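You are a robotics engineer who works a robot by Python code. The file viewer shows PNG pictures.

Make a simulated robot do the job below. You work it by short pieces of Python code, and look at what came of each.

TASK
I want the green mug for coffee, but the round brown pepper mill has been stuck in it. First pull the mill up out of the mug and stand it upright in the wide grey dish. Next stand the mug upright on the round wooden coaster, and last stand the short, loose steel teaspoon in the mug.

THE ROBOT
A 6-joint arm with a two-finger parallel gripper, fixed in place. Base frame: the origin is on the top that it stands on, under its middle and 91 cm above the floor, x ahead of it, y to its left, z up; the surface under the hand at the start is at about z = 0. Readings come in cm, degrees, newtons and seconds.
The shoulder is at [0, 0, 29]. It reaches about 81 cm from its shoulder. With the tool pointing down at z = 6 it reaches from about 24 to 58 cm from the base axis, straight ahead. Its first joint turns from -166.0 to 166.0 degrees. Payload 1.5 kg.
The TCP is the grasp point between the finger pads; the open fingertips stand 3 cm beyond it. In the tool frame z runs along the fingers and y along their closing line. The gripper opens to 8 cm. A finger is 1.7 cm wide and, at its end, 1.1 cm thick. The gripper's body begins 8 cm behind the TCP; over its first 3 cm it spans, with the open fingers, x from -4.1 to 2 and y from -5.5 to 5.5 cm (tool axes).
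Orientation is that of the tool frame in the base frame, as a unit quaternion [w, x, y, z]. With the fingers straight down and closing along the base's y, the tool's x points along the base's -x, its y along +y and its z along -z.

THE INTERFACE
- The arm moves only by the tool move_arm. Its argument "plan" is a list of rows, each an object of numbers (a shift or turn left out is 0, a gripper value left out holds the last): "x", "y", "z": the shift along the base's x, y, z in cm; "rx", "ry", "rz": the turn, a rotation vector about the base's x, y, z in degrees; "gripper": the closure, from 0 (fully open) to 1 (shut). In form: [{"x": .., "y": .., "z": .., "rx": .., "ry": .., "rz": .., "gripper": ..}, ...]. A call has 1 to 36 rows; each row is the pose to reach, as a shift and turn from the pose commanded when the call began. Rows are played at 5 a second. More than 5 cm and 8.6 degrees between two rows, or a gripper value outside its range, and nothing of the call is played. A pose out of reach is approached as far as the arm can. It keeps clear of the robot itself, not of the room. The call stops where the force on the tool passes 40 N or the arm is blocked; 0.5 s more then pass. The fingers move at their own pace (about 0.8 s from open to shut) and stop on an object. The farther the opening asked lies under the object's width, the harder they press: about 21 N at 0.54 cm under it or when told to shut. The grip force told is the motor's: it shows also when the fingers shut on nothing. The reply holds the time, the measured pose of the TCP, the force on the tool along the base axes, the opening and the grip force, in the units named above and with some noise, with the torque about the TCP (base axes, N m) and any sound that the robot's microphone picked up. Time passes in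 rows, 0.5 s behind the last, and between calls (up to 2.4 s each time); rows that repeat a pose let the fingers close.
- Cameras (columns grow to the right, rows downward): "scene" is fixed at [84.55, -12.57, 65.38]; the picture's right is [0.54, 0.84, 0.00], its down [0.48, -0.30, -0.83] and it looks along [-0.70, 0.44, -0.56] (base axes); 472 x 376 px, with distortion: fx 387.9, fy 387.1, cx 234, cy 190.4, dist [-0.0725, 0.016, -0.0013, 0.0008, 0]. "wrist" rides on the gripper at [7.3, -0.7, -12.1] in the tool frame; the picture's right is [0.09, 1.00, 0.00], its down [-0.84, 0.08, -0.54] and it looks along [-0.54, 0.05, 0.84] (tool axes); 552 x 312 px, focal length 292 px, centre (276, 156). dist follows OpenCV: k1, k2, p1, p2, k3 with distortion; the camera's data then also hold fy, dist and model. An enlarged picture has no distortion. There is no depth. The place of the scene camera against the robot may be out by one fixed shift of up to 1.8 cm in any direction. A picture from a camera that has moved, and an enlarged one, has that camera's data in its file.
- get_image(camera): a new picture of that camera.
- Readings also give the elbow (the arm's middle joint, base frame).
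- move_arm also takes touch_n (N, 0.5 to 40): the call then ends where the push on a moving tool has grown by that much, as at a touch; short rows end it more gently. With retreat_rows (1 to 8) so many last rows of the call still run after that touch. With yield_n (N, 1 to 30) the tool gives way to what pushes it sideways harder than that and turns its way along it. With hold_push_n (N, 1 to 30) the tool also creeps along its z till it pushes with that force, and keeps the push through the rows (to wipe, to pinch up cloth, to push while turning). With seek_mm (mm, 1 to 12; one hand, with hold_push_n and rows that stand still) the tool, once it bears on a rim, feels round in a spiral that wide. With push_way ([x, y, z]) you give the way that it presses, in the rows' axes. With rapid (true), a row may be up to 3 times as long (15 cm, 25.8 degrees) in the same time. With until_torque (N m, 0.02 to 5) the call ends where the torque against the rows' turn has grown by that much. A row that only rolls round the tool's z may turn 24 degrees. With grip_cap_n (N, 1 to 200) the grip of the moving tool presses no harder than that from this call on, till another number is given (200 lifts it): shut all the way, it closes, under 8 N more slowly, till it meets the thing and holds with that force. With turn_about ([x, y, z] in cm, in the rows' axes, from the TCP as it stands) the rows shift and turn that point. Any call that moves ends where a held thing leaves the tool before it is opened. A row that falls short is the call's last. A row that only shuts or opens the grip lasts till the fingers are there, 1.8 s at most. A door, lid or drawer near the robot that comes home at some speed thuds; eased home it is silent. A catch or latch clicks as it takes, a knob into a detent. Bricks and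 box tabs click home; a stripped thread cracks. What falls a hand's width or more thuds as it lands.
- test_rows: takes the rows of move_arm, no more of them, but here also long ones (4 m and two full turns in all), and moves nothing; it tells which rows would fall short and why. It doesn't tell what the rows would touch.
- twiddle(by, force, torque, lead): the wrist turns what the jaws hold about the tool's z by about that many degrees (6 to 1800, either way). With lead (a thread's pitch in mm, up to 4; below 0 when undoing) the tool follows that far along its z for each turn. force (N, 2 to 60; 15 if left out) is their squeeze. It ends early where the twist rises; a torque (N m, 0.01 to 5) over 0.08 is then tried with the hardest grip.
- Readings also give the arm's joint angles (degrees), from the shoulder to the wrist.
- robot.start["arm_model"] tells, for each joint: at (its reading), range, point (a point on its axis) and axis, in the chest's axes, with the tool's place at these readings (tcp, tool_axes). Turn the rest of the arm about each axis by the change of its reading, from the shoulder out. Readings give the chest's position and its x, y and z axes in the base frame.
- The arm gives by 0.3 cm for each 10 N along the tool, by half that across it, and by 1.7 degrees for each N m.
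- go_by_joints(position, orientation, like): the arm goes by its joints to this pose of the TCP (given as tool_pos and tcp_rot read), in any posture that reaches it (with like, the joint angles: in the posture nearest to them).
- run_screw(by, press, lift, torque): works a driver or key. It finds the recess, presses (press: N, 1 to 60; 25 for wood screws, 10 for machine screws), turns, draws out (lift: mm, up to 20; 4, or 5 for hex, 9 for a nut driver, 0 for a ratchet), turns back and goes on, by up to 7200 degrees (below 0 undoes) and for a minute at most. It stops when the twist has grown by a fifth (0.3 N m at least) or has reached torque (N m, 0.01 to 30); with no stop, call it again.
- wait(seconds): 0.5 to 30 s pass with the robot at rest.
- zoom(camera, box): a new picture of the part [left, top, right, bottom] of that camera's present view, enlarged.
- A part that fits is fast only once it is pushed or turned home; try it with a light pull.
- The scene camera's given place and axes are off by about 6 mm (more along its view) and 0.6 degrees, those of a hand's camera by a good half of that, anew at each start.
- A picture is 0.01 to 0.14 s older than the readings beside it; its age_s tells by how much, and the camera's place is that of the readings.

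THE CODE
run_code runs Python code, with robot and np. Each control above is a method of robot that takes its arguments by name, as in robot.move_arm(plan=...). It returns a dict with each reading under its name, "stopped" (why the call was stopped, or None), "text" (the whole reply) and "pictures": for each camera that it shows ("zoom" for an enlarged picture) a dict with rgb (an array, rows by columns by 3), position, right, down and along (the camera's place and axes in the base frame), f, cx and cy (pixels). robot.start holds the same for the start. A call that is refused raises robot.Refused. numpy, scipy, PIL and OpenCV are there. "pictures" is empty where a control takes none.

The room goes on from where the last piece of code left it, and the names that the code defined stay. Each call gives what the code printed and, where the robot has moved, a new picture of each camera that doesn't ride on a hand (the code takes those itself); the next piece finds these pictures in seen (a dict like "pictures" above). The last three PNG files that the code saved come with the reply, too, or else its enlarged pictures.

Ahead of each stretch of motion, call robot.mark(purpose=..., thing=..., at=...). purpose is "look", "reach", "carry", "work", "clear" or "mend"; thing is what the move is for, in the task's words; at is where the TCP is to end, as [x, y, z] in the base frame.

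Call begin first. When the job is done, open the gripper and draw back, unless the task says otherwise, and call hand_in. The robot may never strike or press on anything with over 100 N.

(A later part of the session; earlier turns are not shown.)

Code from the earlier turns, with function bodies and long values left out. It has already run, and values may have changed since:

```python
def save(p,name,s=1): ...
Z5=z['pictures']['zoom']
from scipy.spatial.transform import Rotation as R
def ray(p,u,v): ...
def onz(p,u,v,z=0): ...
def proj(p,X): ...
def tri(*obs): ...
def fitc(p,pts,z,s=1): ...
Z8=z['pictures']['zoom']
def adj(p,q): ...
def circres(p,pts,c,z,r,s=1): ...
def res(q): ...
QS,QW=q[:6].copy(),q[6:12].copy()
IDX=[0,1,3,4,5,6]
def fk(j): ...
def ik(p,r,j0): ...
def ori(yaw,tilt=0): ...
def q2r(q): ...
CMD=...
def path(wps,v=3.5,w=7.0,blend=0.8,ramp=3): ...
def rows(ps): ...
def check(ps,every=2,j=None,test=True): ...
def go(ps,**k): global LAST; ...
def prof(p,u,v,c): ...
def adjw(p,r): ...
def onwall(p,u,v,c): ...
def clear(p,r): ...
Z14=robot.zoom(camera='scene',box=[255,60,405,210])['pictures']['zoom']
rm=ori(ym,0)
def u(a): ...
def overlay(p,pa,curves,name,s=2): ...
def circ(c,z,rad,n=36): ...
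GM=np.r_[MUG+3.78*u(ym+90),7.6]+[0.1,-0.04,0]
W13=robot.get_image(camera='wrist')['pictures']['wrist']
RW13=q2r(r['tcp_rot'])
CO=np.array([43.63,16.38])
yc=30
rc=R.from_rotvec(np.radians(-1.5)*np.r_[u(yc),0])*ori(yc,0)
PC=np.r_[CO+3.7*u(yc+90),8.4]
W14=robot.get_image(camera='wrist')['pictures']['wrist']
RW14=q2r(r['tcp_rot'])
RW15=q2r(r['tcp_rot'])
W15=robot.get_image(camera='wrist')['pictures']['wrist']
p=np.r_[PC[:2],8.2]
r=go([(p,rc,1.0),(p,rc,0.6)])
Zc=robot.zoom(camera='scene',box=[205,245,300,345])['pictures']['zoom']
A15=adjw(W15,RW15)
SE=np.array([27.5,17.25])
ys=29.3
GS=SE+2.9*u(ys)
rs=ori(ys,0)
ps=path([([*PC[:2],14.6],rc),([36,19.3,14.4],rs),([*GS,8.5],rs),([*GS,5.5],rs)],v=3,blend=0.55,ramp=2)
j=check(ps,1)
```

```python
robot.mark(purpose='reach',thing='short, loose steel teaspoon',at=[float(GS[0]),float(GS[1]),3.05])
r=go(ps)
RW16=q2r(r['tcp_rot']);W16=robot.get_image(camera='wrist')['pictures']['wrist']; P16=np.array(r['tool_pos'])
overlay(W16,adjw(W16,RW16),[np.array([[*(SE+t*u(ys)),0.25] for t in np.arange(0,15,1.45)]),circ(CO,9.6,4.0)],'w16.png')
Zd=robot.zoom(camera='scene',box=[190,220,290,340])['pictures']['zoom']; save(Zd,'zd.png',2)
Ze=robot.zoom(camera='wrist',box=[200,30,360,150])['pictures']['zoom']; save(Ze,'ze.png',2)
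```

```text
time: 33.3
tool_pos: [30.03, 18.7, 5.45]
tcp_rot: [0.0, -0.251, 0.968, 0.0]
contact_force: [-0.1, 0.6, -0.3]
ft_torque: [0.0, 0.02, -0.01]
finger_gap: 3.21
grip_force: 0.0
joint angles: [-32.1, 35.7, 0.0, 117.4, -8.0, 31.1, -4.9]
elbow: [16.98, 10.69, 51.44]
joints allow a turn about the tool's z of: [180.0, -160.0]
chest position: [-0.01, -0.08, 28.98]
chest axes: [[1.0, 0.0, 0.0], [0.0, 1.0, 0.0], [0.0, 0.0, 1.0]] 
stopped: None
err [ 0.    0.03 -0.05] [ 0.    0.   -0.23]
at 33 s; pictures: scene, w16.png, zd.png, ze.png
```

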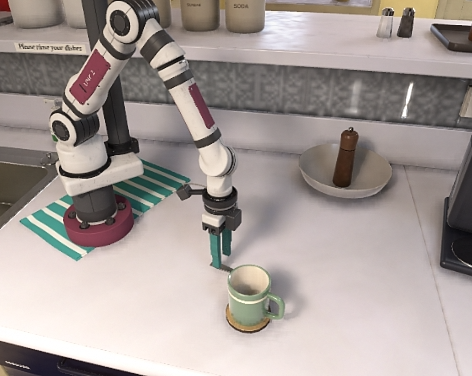

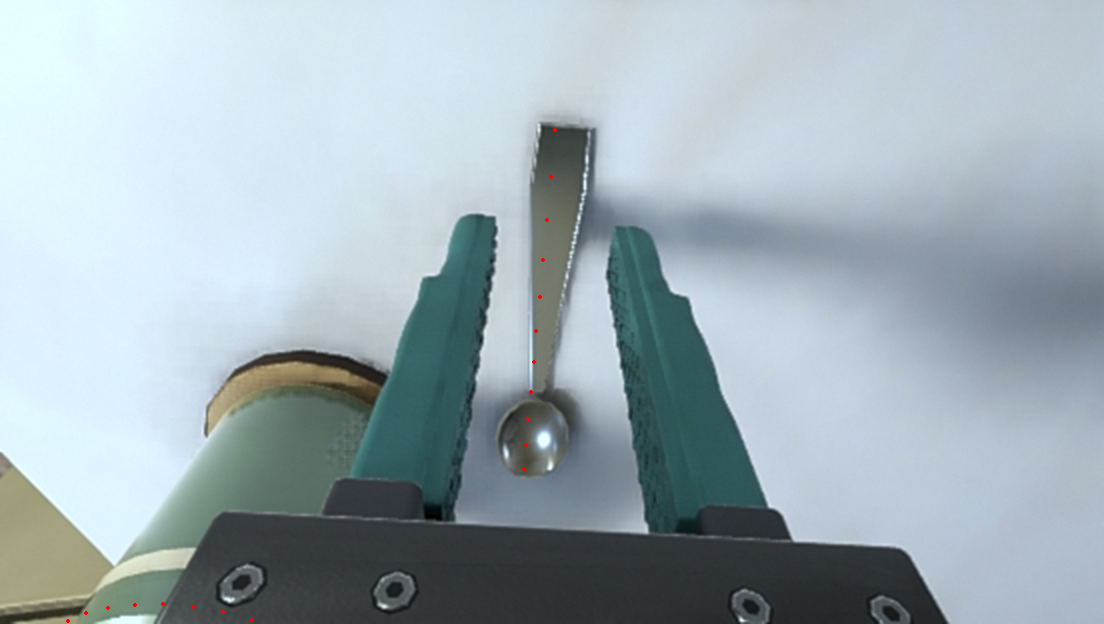

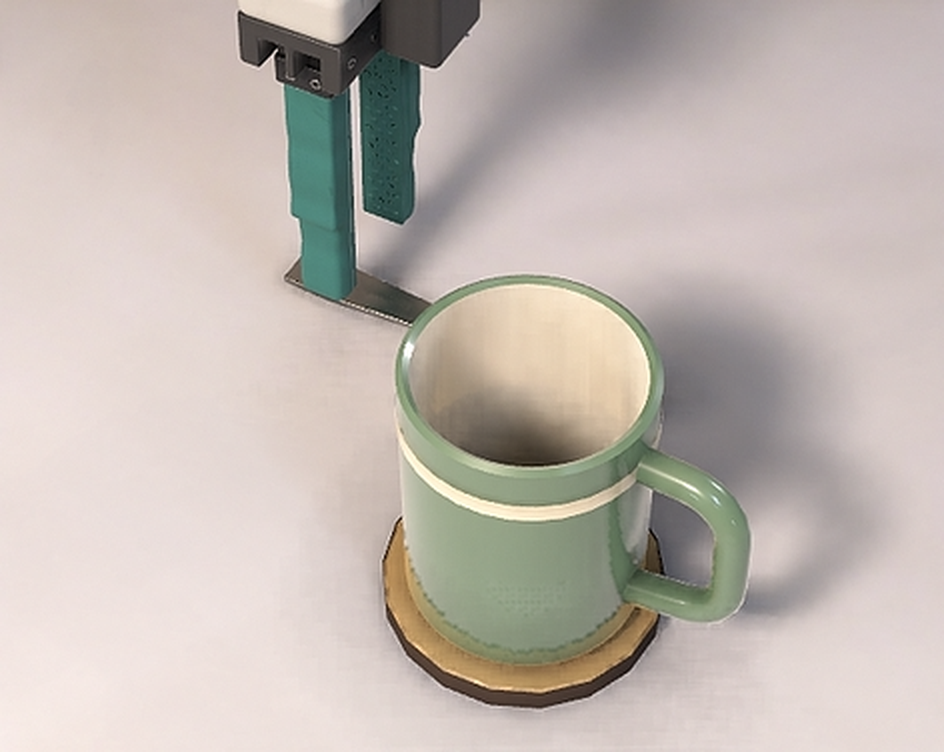

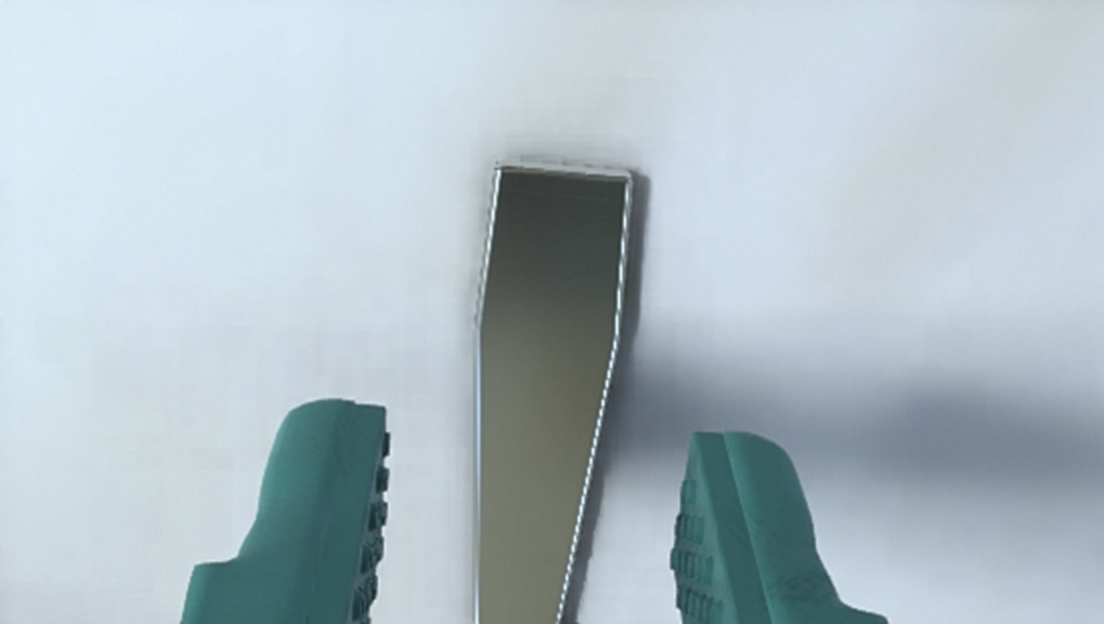

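```python
Ae=adjw(Ze,RW16);A16=adjw(W16,RW16)
E=(onz(Ae,495/2,166/2,.25)+onz(Ae,632/2,177/2,.25))/2
Wl,Wr=onz(Ae,475/2,326/2,.25),onz(Ae,621/2,338/2,.25)
N=onz(A16,538/2,397/2,.3); T=onz(A16,530/2,477/2,.75)
print(E,(Wl+Wr)/2,np.linalg.norm(Wl-Wr),N,T,np.linalg.norm(T-E),np.degrees(np.arctan2(*(N-E)[[1,0]])),np.linalg.norm((Wl+Wr)/2-E))
print('tips',proj(Ae,P16+RW16.apply([[.85,-1.6,3],[.85,1.6,3]]))*2)
GS=((Wl+Wr)/2)[:2]+0.25*u(ys)
robot.mark(purpose='reach',thing='short, loose steel teaspoon',at=[float(GS[0]),float(GS[1]),3.05])
p0=CMD['p'].copy()
ps=[(np.r_[p0[:2]+(GS-p0[:2])*f,z],rs,0.6) for f,z in [(.35,5.15),(.7,4.75),(1,4.3),(1,3.9),(1,3.55),(1,3.3),(1,3.1),(1,2.95),(1,2.8),(1,2.65),(1,2.5)]]
r=go(ps,touch_n=2.5)
RW17=q2r(r['tcp_rot']);W17=robot.get_image(camera='wrist')['pictures']['wrist']; save(W17,'w17.png',2)
Zd=robot.zoom(camera='scene',box=[190,235,260,295])['pictures']['zoom']; save(Zd,'zd.png',2)
```

```text
[27.25 17.42  0.25] [28.91 18.36  0.25] 1.7616018257213664 [36.37 22.57  0.3 ] [39.91 24.53  0.75] 14.53455097153618 29.441048495134456 1.9096169351159884
tips [[378.15 416.13]
 [670.72 441.35]]
time: 35.7
tool_pos: [28.91, 18.5, 3.07]
tcp_rot: [0.0, -0.252, 0.968, 0.0]
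contact_force: [-0.1, 0.1, 0.9]
ft_torque: [-0.01, 0.03, 0.0]
finger_gap: 3.21
grip_force: 0.1
joint angles: [-32.6, 39.1, 0.0, 119.0, -6.4, 25.2, -2.9]
elbow: [17.55, 11.64, 50.41]
joints allow a turn about the tool's z of: [170.0, -170.0]
chest position: [-0.01, -0.08, 28.98]
chest axes: [[1.0, 0.0, 0.0], [0.0, 1.0, 0.0], [0.0, 0.0, 1.0]]
stopped in row 9: the force on the tool changed by as much as was asked; the commanded pose now lies on the row's line, as far along as the tool got 
stopped: stopped in row 9: the force on the tool changed by as much as was asked; the commanded pose now lies on the row's line, as far along as the tool got
err [-0.22  0.02  0.57] [ 0.    0.   -0.12]
at 36 s; pictures: scene, w17.png, zd.png
```

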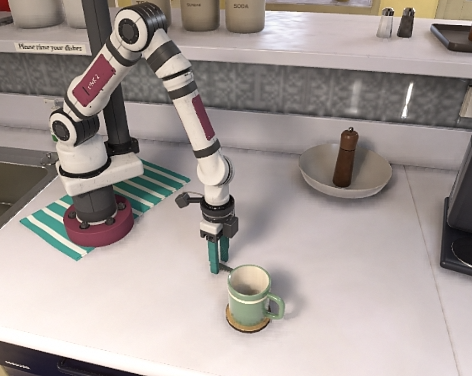

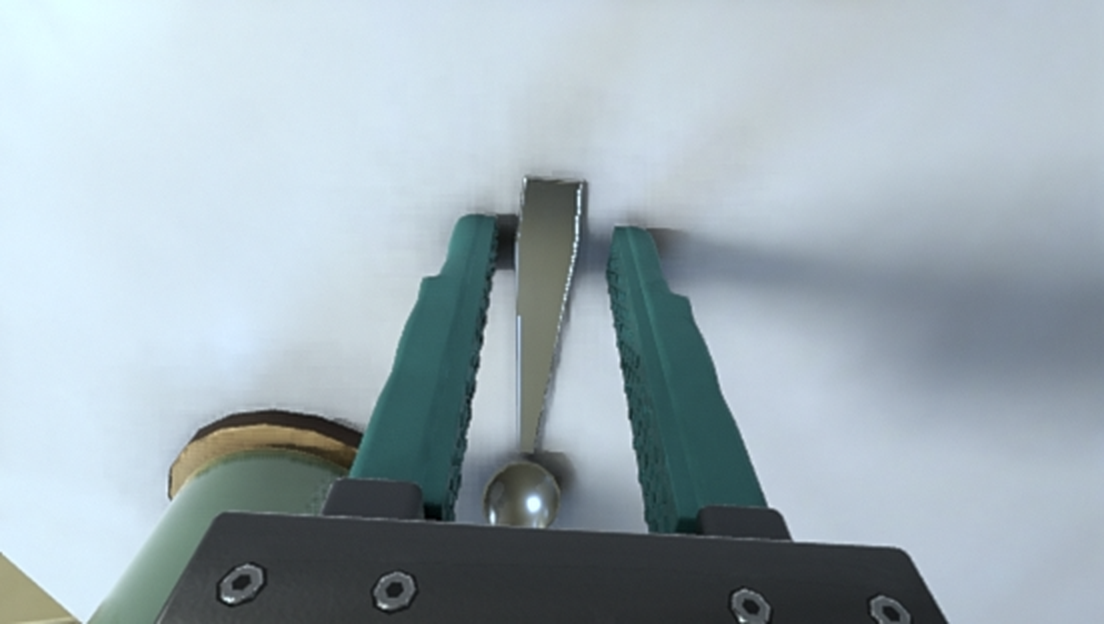

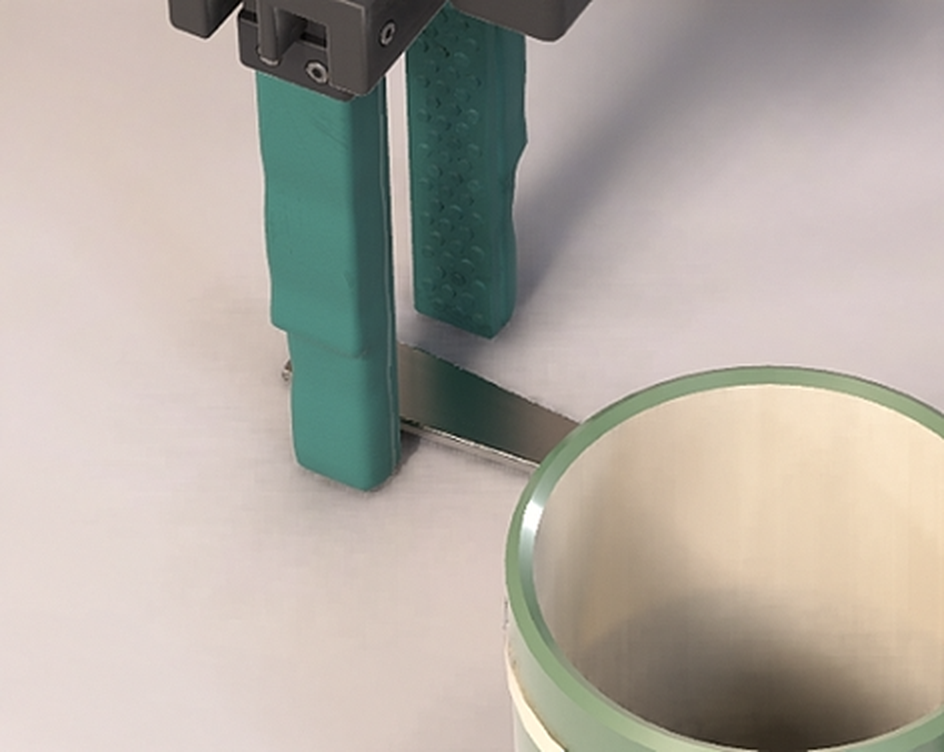

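```python
CMD['p']=np.r_[GS,3.07]; CMD['r']=rs
r=go([(np.r_[GS,3.03],rs,1.0)])
RW18=q2r(r['tcp_rot']);P18=np.array(r['tool_pos']);W18=robot.get_image(camera='wrist')['pictures']['wrist']; save(W18,'w18.png',2)
Zd=robot.zoom(camera='scene',box=[190,235,260,295])['pictures']['zoom']; save(Zd,'zd.png',2)
Ze=robot.zoom(camera='wrist',box=[220,80,330,160])['pictures']['zoom']; save(Ze,'ze.png',2)
```

```text
time: 36.2
tool_pos: [28.91, 18.5, 3.08]
tcp_rot: [0.001, -0.251, 0.968, 0.0]
contact_force: [-0.4, -0.8, -0.1]
ft_torque: [0.0, 0.03, -0.05]
finger_gap: 1.72
grip_force: 20.8
joint angles: [-32.6, 39.1, 0.0, 119.0, -6.4, 25.2, -2.9]
elbow: [17.55, 11.64, 50.41]
joints allow a turn about the tool's z of: [170.0, -170.0]
chest position: [-0.01, -0.08, 28.98]
chest axes: [[1.0, 0.0, 0.0], [0.0, 1.0, 0.0], [0.0, 0.0, 1.0]] 
stopped: None
err [-0.22  0.02  0.05] [ 0.03 -0.11 -0.23]
at 36 s; pictures: scene, w18.png, zd.png, ze.png
```

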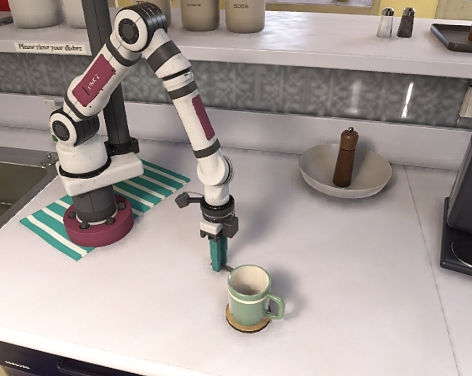

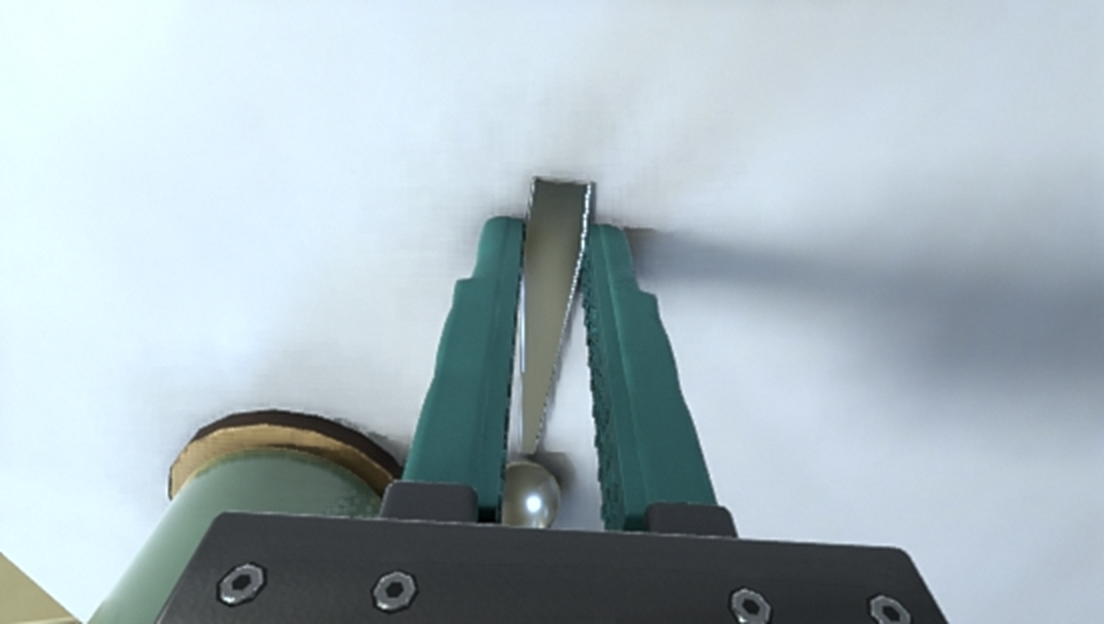

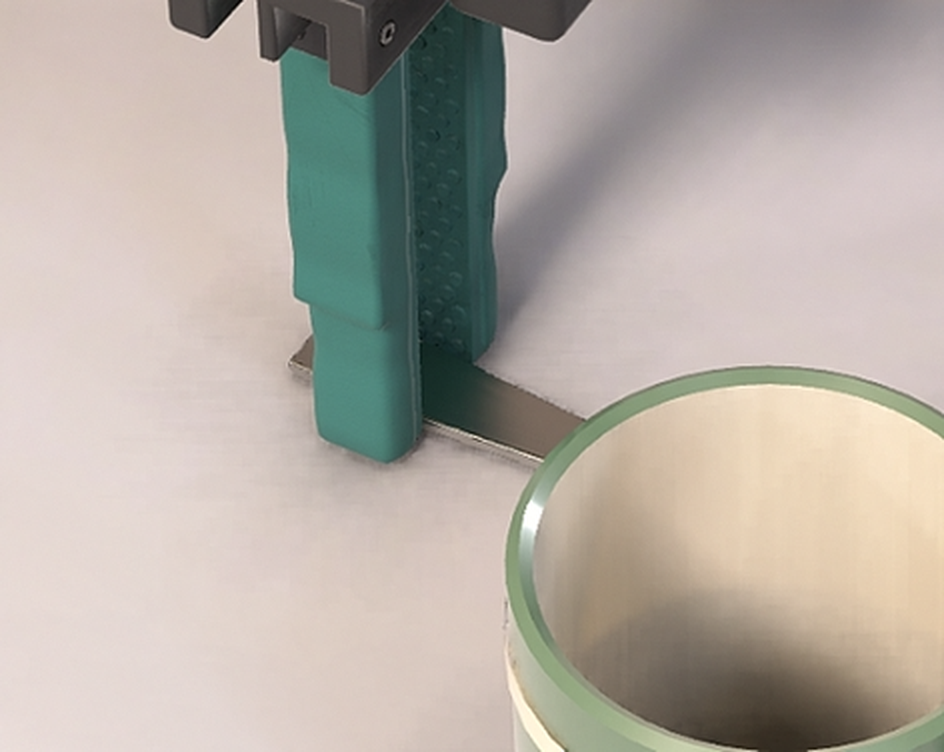

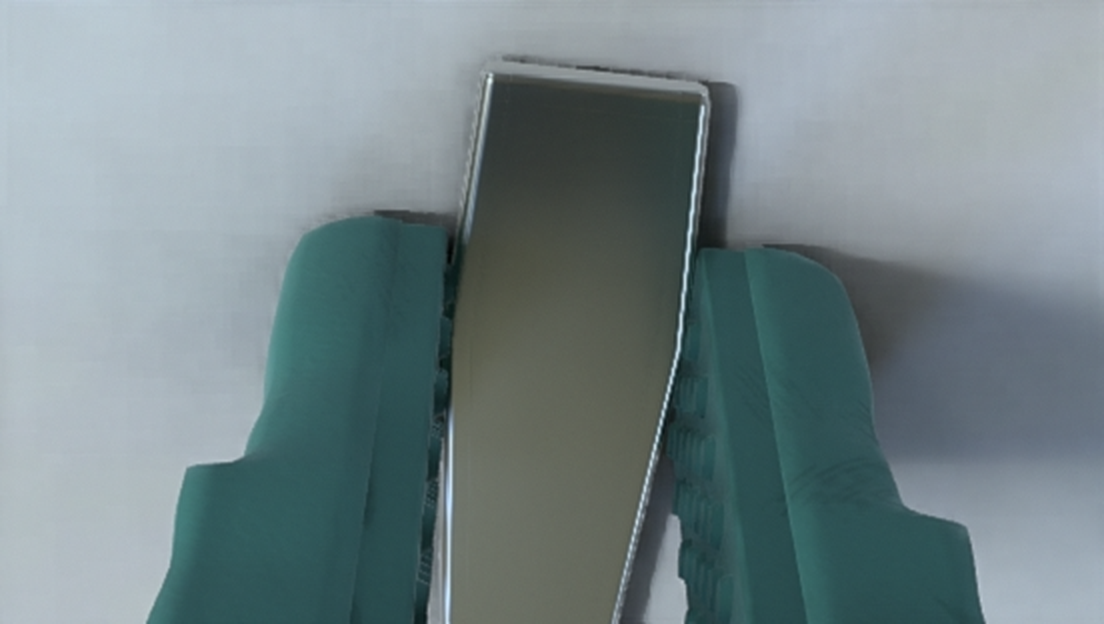

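```python
e=110; rf=ori(e,-67)
TIP=np.array([-12.6,-0.35,2.35])
fin=np.r_[CO+0.6*u(e),1.4]-rf.apply(TIP)
robot.mark(purpose='carry',thing='short, loose steel teaspoon',at=[float(a) for a in fin])
r=go(path([(np.r_[GS,7.5],rs)],v=1.5,ramp=2))
RW19=q2r(r['tcp_rot']);P19=np.array(r['tool_pos']);W19=robot.get_image(camera='wrist')['pictures']['wrist']; save(W19,'w19.png',2)
Zd=robot.zoom(camera='scene',box=[190,215,290,305])['pictures']['zoom']
overlay(Zd,adj(Zd,QS),[P19+RW19.apply([TIP,[1.9,0,2.8],[-8.5,-.25,2.8]])],'zd.png')
```

```text
time: 37.5
tool_pos: [29.04, 18.46, 7.55]
tcp_rot: [0.0, -0.252, 0.968, 0.0]
contact_force: [-0.5, 0.8, 0.9]
ft_torque: [-0.03, 0.0, 0.05]
finger_gap: 1.71
grip_force: 21.3
joint angles: [-32.5, 31.5, 0.0, 119.6, -8.6, 33.4, -5.2]
elbow: [15.46, 9.78, 53.06]
joints allow a turn about the tool's z of: [180.0, -160.0]
chest position: [-0.01, -0.08, 28.98]
chest axes: [[1.0, 0.0, 0.0], [0.0, 1.0, 0.0], [0.0, 0.0, 1.0]] 
stopped: None
err [-0.09 -0.02  0.05] [ 0.    0.   -0.12]
at 38 s; pictures: scene, w19.png, zd.png
```

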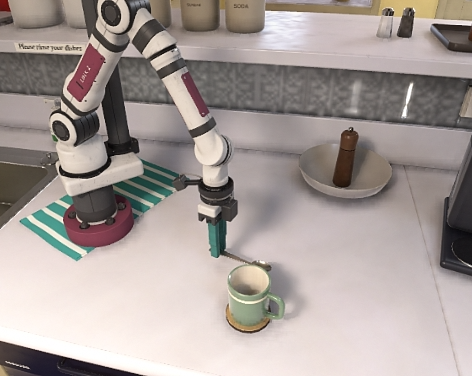

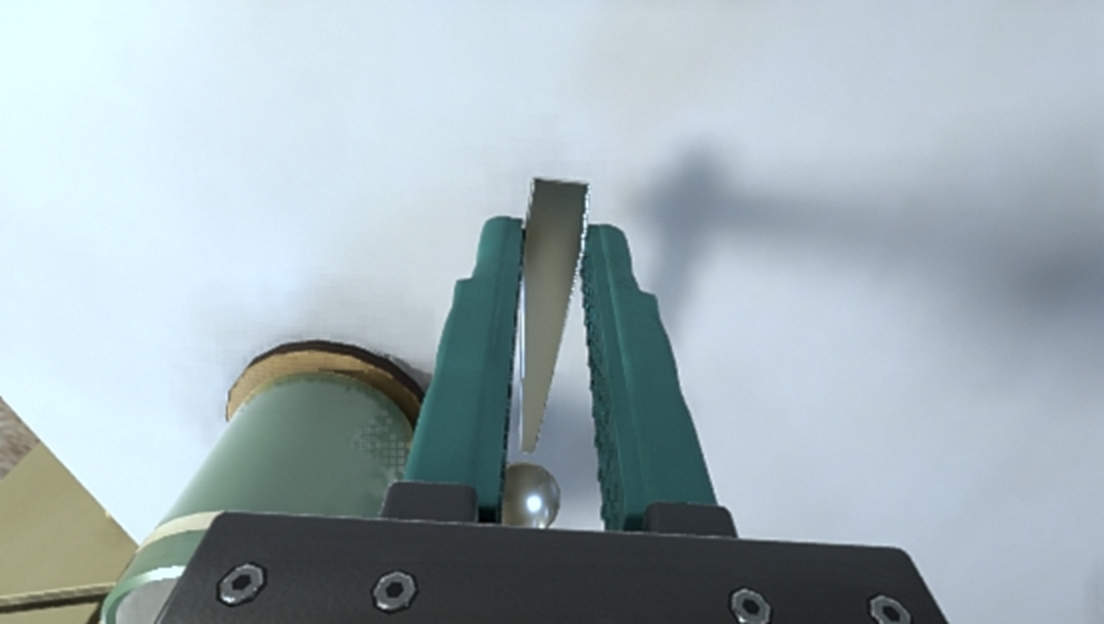

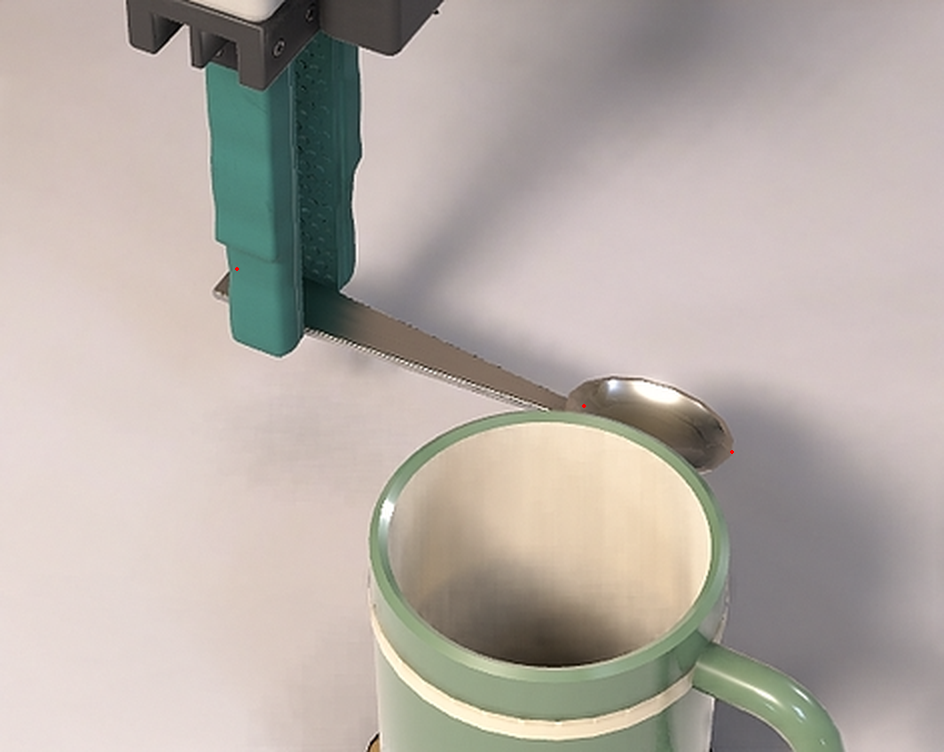

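```python
Zf=robot.zoom(camera='scene',box=[215,250,295,340])['pictures']['zoom']
rimd=[(369,545),(380,490),(420,445),(480,418),(545,410),(615,421),(680,458),(720,510),(728,560),(712,615),(665,660),(600,682),(540,684),(470,668),(410,630),(380,590)]
print(fitc(adj(Zd,QS),rimd,9.55,2))
MF=np.array([43.68,16.5])
e=110; rf=ori(e,-68)
fin=np.r_[MF+0.7*u(e),1.35]-rf.apply(TIP); above=fin+[0,0,10.3]
SP=np.array([[x,-0.03*abs(x),2.9] for x in np.linspace(2,-8.5,8)]+[[-10.55+2.05*np.cos(a),-0.3+1.55*np.sin(a),2.5] for a in np.linspace(0,6.28,10)])
def mclear(p,r):
    X=p+r.apply(SP); d=np.linalg.norm(X[:,:2]-MF,axis=1)-4
    return round(float(np.min(np.hypot(np.maximum(d,0),np.maximum(X[:,2]-9.7,0)))),1),round(float(X[:,2].min()),1)
ps=path([([34,18.3,17.5],ori(62,-27)),(above,rf)],v=2.5,w=6,blend=1.5,ramp=3)
j=check(ps,2); print([mclear(p,r) for p,r,g in ps]); print(fin,above)
```

```text
(array([43.35, 16.55,  4.03]), 0.048)
0 [29.24 18.48  7.73] [-0.01 -0.01 -1.  ] 1.0 [-32.  32. 119.  -9.  35.  -6.] dj 2.0 err 0.0
2 [30.13 18.44  9.56] [-0.06 -0.07 -1.  ] 1.0 [-32.  32. 112. -15.  48. -14.] dj 8.0 err 0.0
4 [31.48 18.39 12.32] [-0.14 -0.18 -0.97] 1.0 [-33.  34. 101. -24.  67. -27.] dj 9.0 err 0.0
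6 [32.84 18.31 15.  ] [-0.18 -0.3  -0.94] 1.0 [-34.  38.  90. -33.  84. -40.] dj 9.0 err 0.0
8 [34.35 18.06 17.27] [-0.19 -0.43 -0.88] 1.0 [-36.  42.  80. -44. 100. -53.] dj 7.0 err 0.0
10 [36.09 17.52 18.86] [-0.14 -0.56 -0.81] 1.0 [-38.  45.  73. -57. 110. -64.] dj 6.0 err 0.0
12 [37.94 16.86 20.15] [-0.06 -0.68 -0.73] 1.0 [-39.  48.  69. -69. 117. -73.] dj 6.0 err 0.0
14 [39.8  16.18 21.4 ] [ 0.05 -0.78 -0.63] 1.0 [-41.  51.  67. -80. 121. -81.] dj 5.0 err 0.0
16 [41.66 15.5  22.65] [ 0.16 -0.84 -0.52] 1.0 [-42.  51.  68. -89. 121. -87.] dj 4.0 err 0.0
18 [43.36 14.88 23.8 ] [ 0.28 -0.87 -0.41] 1.0 [-43.  51.  71. -96. 119. -90.] dj 3.0 err 0.0
20 [43.98 14.65 24.21] [ 0.32 -0.87 -0.37] 1.0 [-43.  51.  72. -99. 118. -90.] dj 1.0 err 0.0
every row is in reach
[(3.2, 4.7), (3.4, 5.2), (3.6, 5.9), (4.0, 6.5), (4.3, 7.1), (4.5, 7.7), (4.7, 8.3), (4.8, 8.8), (4.6, 9.2), (4.3, 9.5), (3.9, 9.6), (3.3, 9.7), (2.8, 9.8), (2.4, 10.0), (1.8, 10.2), (1.2, 10.4), (1.0, 10.7), (1.4, 11.1), (1.7, 11.4), (1.9, 11.6), (2.0, 11.7)]
[43.98 14.65 13.91] [43.98 14.65 24.21]
at 38 s; pictures: scene, 106_zoom.png
```

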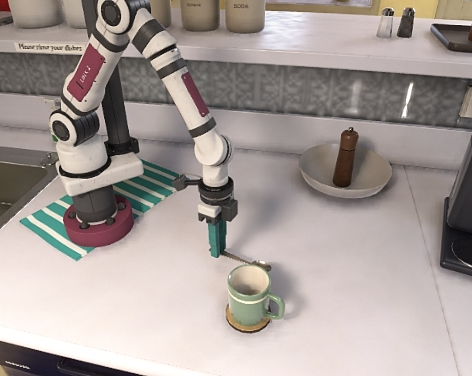

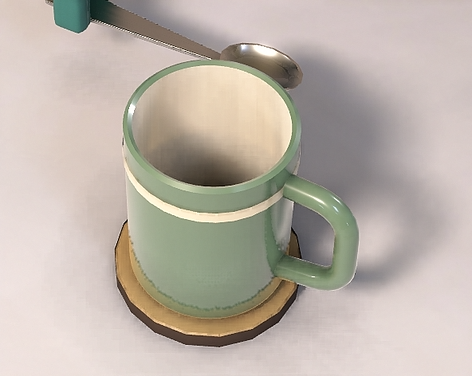

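```python
above=fin+[0,0,10.7]
ps=path([([34,18.3,19.8],ori(62,-27)),(above,rf)],v=2.5,w=6,blend=1.5,ramp=3)
print([mclear(p,r) for p,r,g in ps]); t=robot.test_rows(plan=rows(ps))['text']; print(t)
assert 'every row' in t
r=go(ps)
RW20=q2r(r['tcp_rot']);P20=np.array(r['tool_pos']);W20=robot.get_image(camera='wrist')['pictures']['wrist']
overlay(W20,adjw(W20,RW20),[circ(MF,9.55,4.0)],'w20.png')
Zg=robot.zoom(camera='scene',box=[195,190,315,340])['pictures']['zoom']
overlay(Zg,adj(Zg,QS),[P20+RW20.apply([TIP,[1.9,0,2.8],[-8.5,-.25,2.8]])],'zg.png')
```

```text
[(3.2, 4.8), (3.4, 5.4), (3.6, 6.3), (4.0, 7.3), (4.3, 8.2), (4.5, 9.1), (4.8, 10.0), (5.2, 10.7), (5.3, 11.2), (5.2, 11.5), (4.8, 11.5), (4.4, 11.4), (3.9, 11.4), (3.3, 11.3), (2.7, 11.3), (2.0, 11.4), (1.8, 11.5), (2.0, 11.7), (2.2, 11.9), (2.4, 12.1), (2.4, 12.1)]
every row is in reach
time: 42.0
tool_pos: [43.89, 14.65, 24.62]
tcp_rot: [0.322, 0.679, -0.474, 0.458]
contact_force: [0.4, 0.4, -0.3]
ft_torque: [0.05, -0.01, 0.01]
finger_gap: 1.71
grip_force: 21.2
joint angles: [-43.0, 50.8, 0.0, 72.0, -98.9, 118.0, -91.0]
elbow: [18.76, 17.31, 45.47]
joints allow a turn about the tool's z of: [260.0, -80.0]
chest position: [-0.01, -0.08, 28.98]
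chest axes: [[1.0, 0.0, 0.0], [0.0, 1.0, 0.0], [0.0, 0.0, 1.0]] 
stopped: None
err [-0.09 -0.    0.01] [-0.18  0.12  0.04]
at 42 s; pictures: scene, w20.png, zg.png
```

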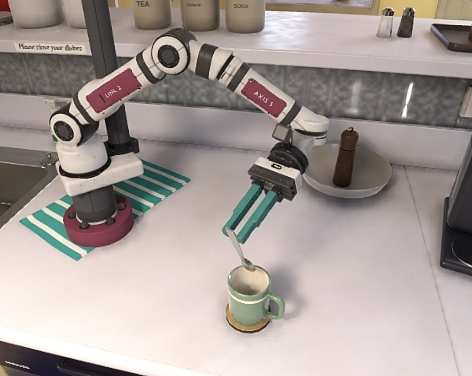

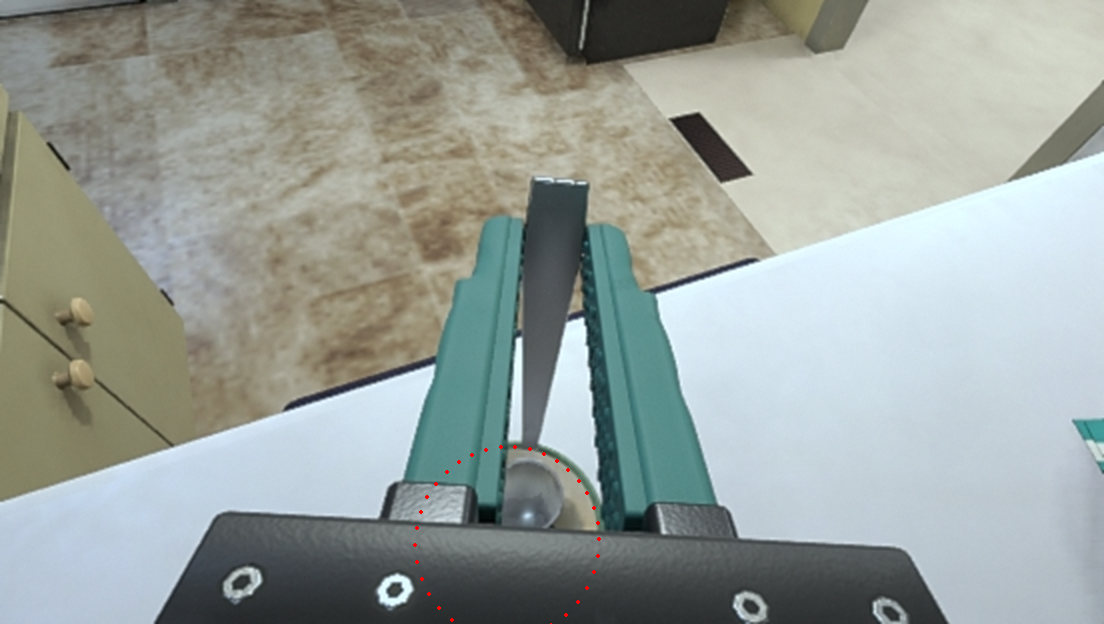

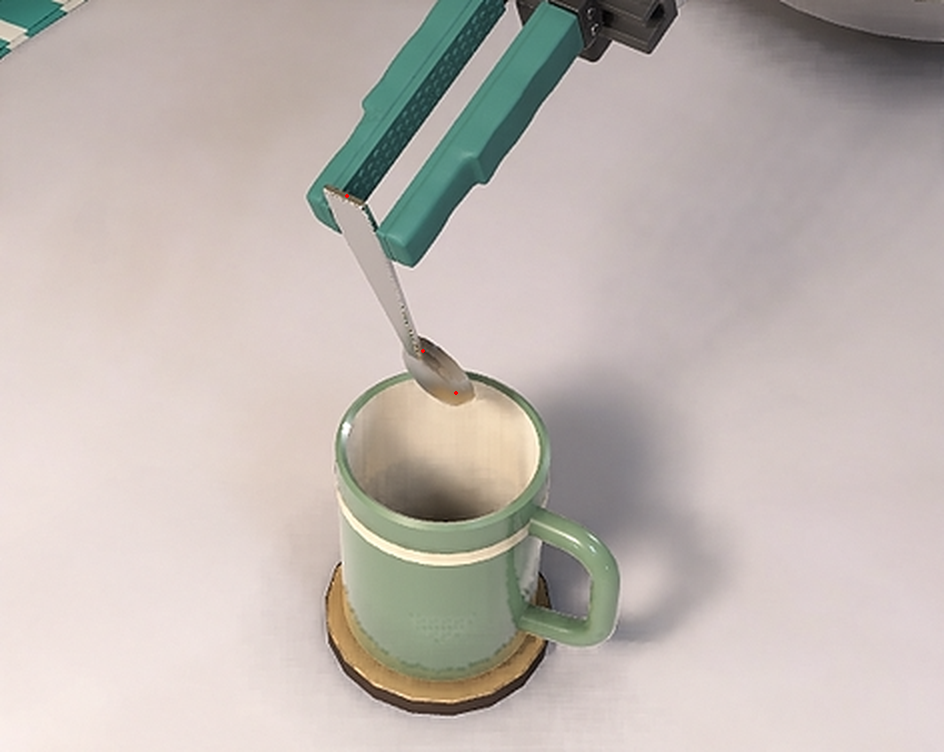

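```python
A13=adjw(W13,RW13)
rim13=[(202,275),(212,228),(250,182),(305,156),(360,148),(420,155),(475,182),(520,220),(215,335),(250,385),(310,427),(380,448),(440,450)]
fl13=[(352,172),(360,208),(385,241),(425,263),(470,272),(495,269)]
for z in (8.7,8.8,8.9): print('rim',z,fitc(A13,rim13,z,2))
for z in (0.2,0.5,0.8,1.1,1.4): print('floor',z,fitc(A13,fl13,z,2))
A14=adj(Z14,QS)
mb=[(486,545),(495,565),(515,576),(540,579),(565,575),(579,562)]
for z in (4.2,4.5,4.8,5.1,5.4): print('mill bottom',z,'=> mug floor',round(z-(18.62-14.38),2),fitc(A14,mb,z,2))
print(prof(A14,522/2,372/2,np.array([19.94,66.05])),prof(A14,601/2,382/2,np.array([19.94,66.05])))
print('mug now',fitc(adj(Zg,QS),[(335,445),(345,410),(380,380),(440,367),(500,381),(540,418),(551,455),(538,497),(500,523),(450,532),(395,522),(352,488)],9.5,2))
print('tip',onz(adj(Zg,QS),465/2,404/2,12.05),P20+RW20.apply(TIP))
```

```text
rim 8.7 (array([37.87, 40.78,  4.11]), 0.023)
rim 8.8 (array([37.8 , 40.75,  4.07]), 0.023)
rim 8.9 (array([37.74, 40.71,  4.03]), 0.023)
floor 0.2 (array([37.32, 40.72,  3.68]), 0.048)
floor 0.5 (array([37.21, 40.66,  3.62]), 0.047)
floor 0.8 (array([37.11, 40.6 ,  3.57]), 0.046)
floor 1.1 (array([37.  , 40.54,  3.51]), 0.045)
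floor 1.4 (array([36.9 , 40.48,  3.46]), 0.045)
mill bottom 4.2 => mug floor -0.04 (array([19.58, 66.36,  2.7 ]), 0.042)
mill bottom 4.5 => mug floor 0.26 (array([19.9 , 65.97,  2.69]), 0.041)
mill bottom 4.8 => mug floor 0.56 (array([20.22, 65.58,  2.67]), 0.041)
mill bottom 5.1 => mug floor 0.86 (array([20.54, 65.18,  2.66]), 0.041)
mill bottom 5.4 => mug floor 1.16 (array([20.86, 64.79,  2.65]), 0.041)
(2.34, 16.05) (1.92, 16.06)
mug now (array([43.29, 16.64,  4.05]), 0.063)
tip [43.95 17.09 12.05] [43.32 17.12 12.05]
at 42 s; pictures: none, as the robot has not moved
```

```python
fin2=fin[:2]-0.35*u(20)
robot.mark(purpose='carry',thing='short, loose steel teaspoon',at=[float(fin2[0]),float(fin2[1]),13.7])
r=go(path([(np.r_[fin2,14.6],rf)],v=2.2,ramp=2))
if not r['stopped']:
    r=go([(np.r_[fin2,z],rf,1.0) for z in (14.3,14.05,13.85,13.7,13.55)],touch_n=1.5)
RW21=q2r(r['tcp_rot']);P21=np.array(r['tool_pos']);W21=robot.get_image(camera='wrist')['pictures']['wrist']; save(W21,'w21.png',2)
Zg=robot.zoom(camera='scene',box=[205,230,305,340])['pictures']['zoom']; save(Zg,'zg.png',2)
```

```text
time: 43.8
tool_pos: [43.72, 14.6, 14.5]
tcp_rot: [0.321, 0.68, -0.475, 0.457]
contact_force: [-0.2, 0.6, -1.1]
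ft_torque: [0.0, -0.01, -0.03]
finger_gap: 1.71
grip_force: 21.3
joint angles: [-43.1, 62.1, 0.0, 72.2, -93.8, 109.4, -76.5]
elbow: [20.65, 18.99, 40.7]
joints allow a turn about the tool's z of: [250.0, -90.0]
chest position: [-0.01, -0.08, 28.98]
chest axes: [[1.0, 0.0, 0.0], [0.0, 1.0, 0.0], [0.0, 0.0, 1.0]] 
stopped: None
err [ 0.07  0.07 -0.1 ] [0.04 0.16 0.04]
time: 45.0
tool_pos: [43.65, 14.63, 14.11]
tcp_rot: [0.322, 0.68, -0.475, 0.457]
contact_force: [0.3, -0.1, -0.2]
ft_torque: [-0.04, 0.02, 0.0]
finger_gap: 1.71
grip_force: 20.7
joint angles: [-43.1, 62.7, 0.0, 72.0, -93.6, 109.2, -76.1]
elbow: [20.6, 19.31, 39.94]
joints allow a turn about the tool's z of: [240.0, -90.0]
chest position: [-0.01, -0.08, 28.98]
chest axes: [[1.0, 0.0, 0.0], [0.0, 1.0, 0.0], [0.0, 0.0, 1.0]]
stopped in row 4: the force on the tool changed by as much as was asked; the commanded pose now lies on the row's line, as far along as the tool got 
stopped: stopped in row 4: the force on the tool changed by as much as was asked; the commanded pose now lies on the row's line, as far along as the tool got
err [-0.    0.1   0.56] [-0.03  0.22 -0.02]
at 45 s; pictures: scene, w21.png, zg.png
```

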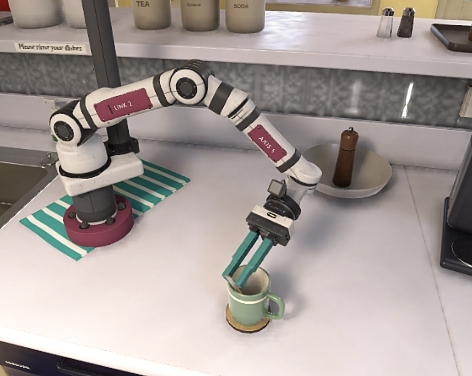

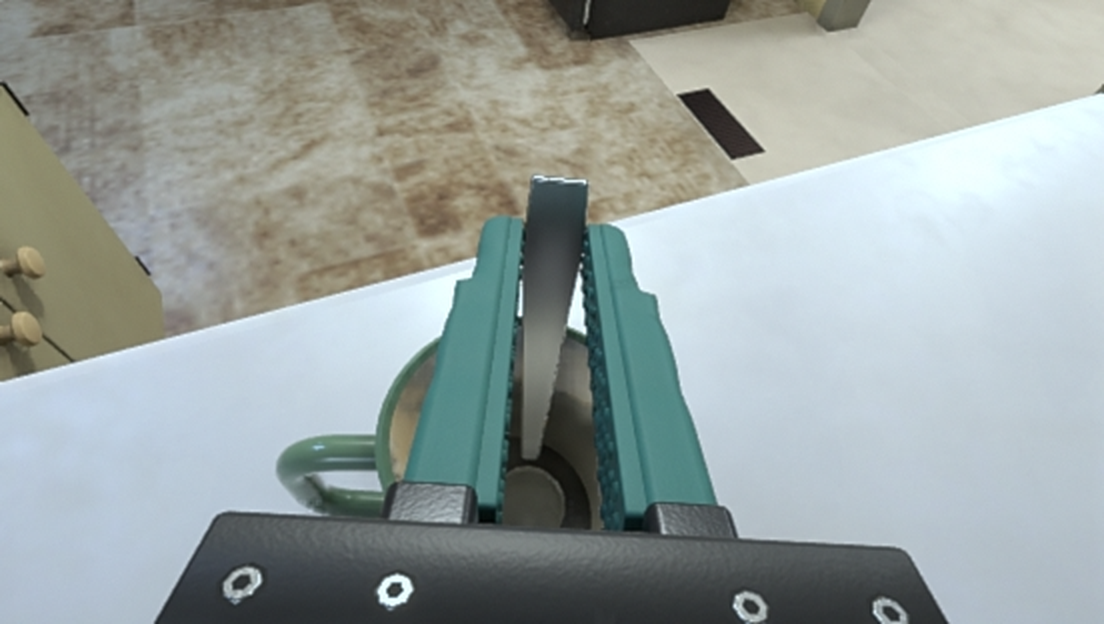

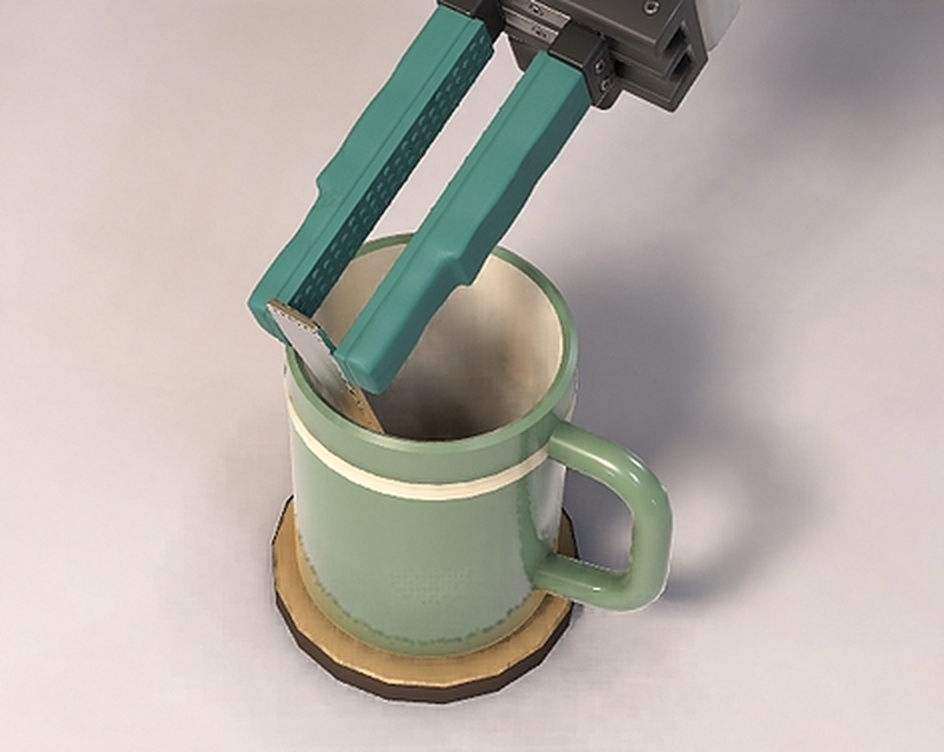

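```python
CMD['p']=np.r_[fin2,14.11]; CMD['r']=rf
end=CMD['p']+np.r_[8*u(e+10),9]
robot.mark(purpose='clear',thing='short, loose steel teaspoon',at=[float(a) for a in end])
p=CMD['p'].copy()
ps=[(p,rf,0.5)]+[(a,b,0.0) for a,b,c in path([(end,rf)],v=2.8,ramp=2.5)]
t=robot.test_rows(plan=rows(ps))['text']; print(t); assert 'every row' in t
r=go(ps)
RW22=q2r(r['tcp_rot']);W22=robot.get_image(camera='wrist')['pictures']['wrist']; save(W22,'w22.png',2)
Zg=robot.zoom(camera='scene',box=[205,240,305,340])['pictures']['zoom']; save(Zg,'zg.png',2)
Zh=robot.zoom(camera='scene',box=[290,115,400,210])['pictures']['zoom']; save(Zh,'zh.png',2)
```

```text
every row is in reach
time: 47.4
tool_pos: [39.68, 21.44, 23.28]
tcp_rot: [0.321, 0.68, -0.475, 0.457]
contact_force: [-0.7, 0.9, -0.2]
ft_torque: [-0.01, -0.02, -0.02]
finger_gap: 7.96
grip_force: 0.1
joint angles: [-51.6, 56.4, 0.0, 63.7, -101.2, 130.0, -96.3]
elbow: [16.69, 20.82, 43.19]
joints allow a turn about the tool's z of: [270.0, -70.0]
chest position: [-0.01, -0.08, 28.98]
chest axes: [[1.0, 0.0, 0.0], [0.0, 1.0, 0.0], [0.0, 0.0, 1.0]] 
stopped: None
err [ 0.03 -0.02  0.17] [0.04 0.16 0.04]
at 47 s; pictures: scene, w22.png, zg.png, zh.png
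```

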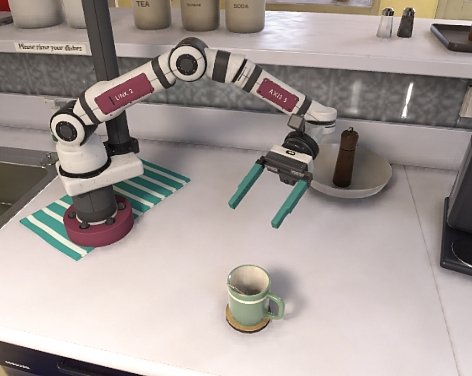

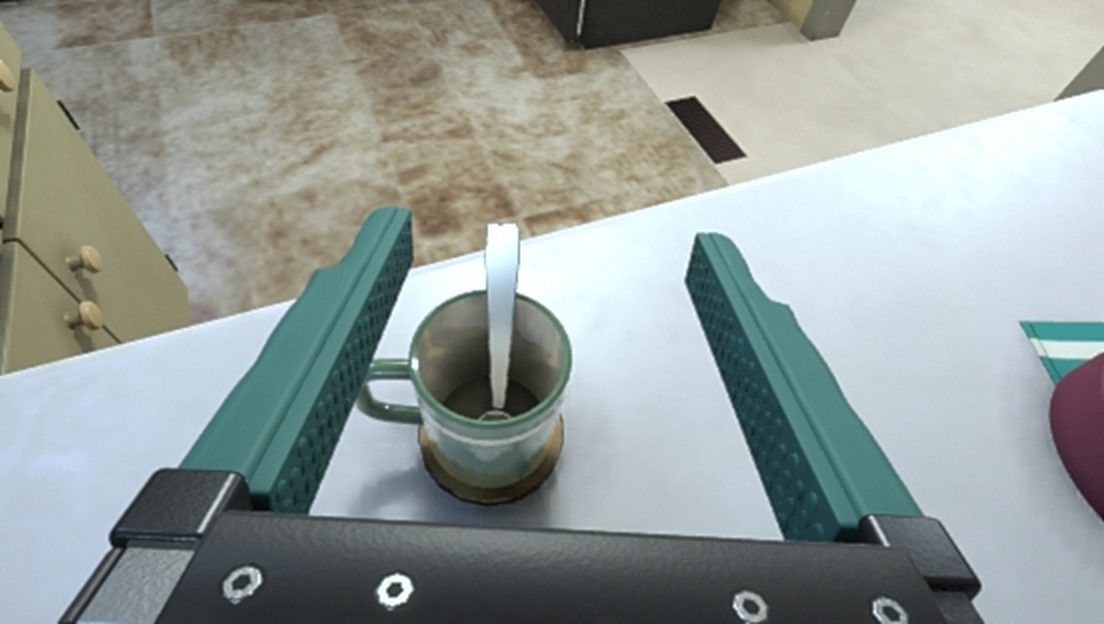

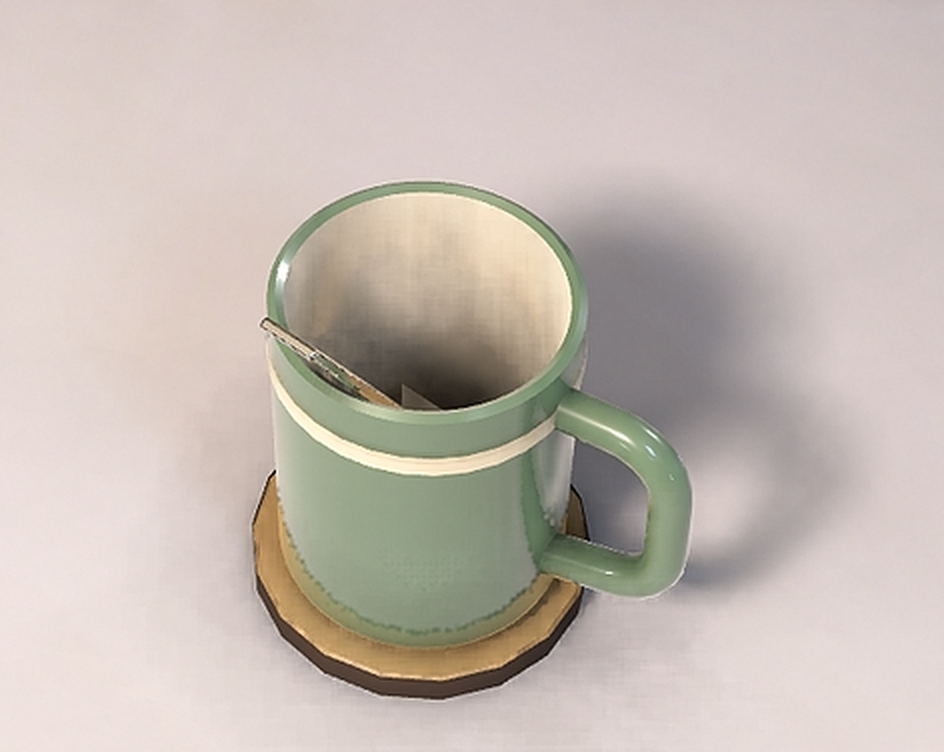

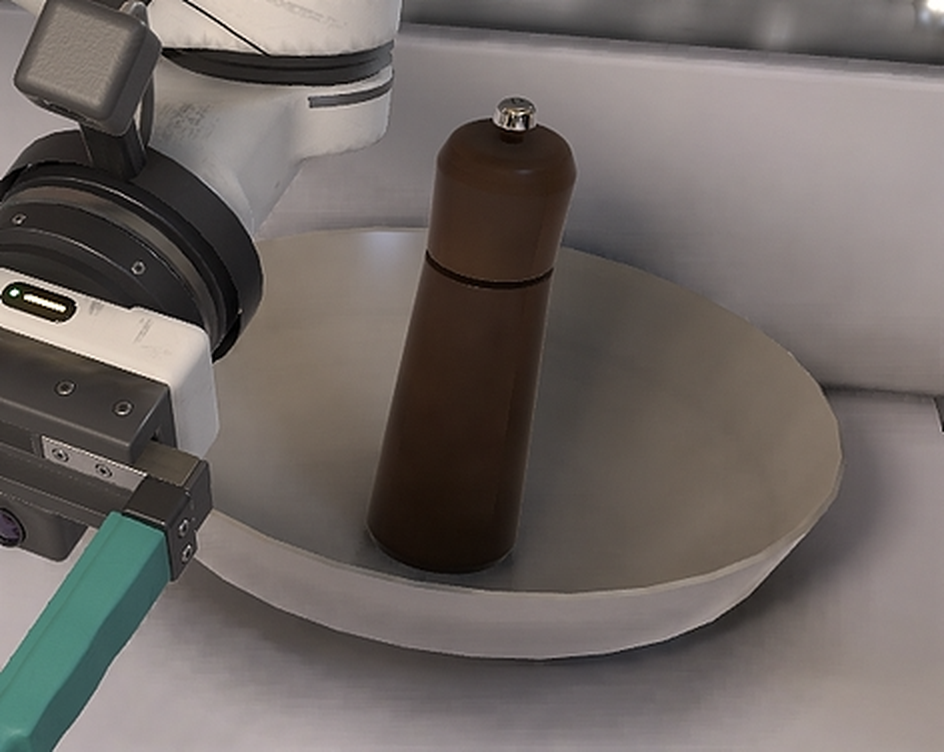

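```python
X,er=tri((adjw(W22,RW22),503/2,224/2),(adj(Zg,QS),290/2,338/2)); print('handle end',X,er)
print('lean',np.degrees(np.arctan2(np.linalg.norm(X[:2]-[43.45,16.45])-3.5,X[2]-9.5)))
Ah=adj(Zh,QS); print('mill top/base',onz(Ah,516/2,103/2,18.6)[:2],fitc(Ah,[(367,525),(380,550),(410,567),(450,573),(490,567),(513,548)],0.5,2))
robot.wait(seconds=1.0)
Zg2=robot.zoom(camera='scene',box=[205,240,305,340])['pictures']['zoom']
Zh2=robot.zoom(camera='scene',box=[290,115,400,210])['pictures']['zoom']
print(np.abs(Zg2['rgb'].astype(int)-Zg['rgb']).mean(),np.abs(Zh2['rgb'].astype(int)-Zh['rgb']).mean())
Zi=robot.zoom(camera='wrist',box=[160,100,320,260])['pictures']['zoom']; save(Zi,'zi.png',2); save(Zg2,'zg2.png')
```

```text
handle end [45.52 11.14 13.5 ] [0.02, 0.02]
lean 28.806886100261877
mill top/base [20.6 65.2] (array([20.18, 65.78,  2.69]), 0.037)
0.8041249699483111 2.9019582431782665
at 48 s; pictures: scene, zi.png, zg2.png
```

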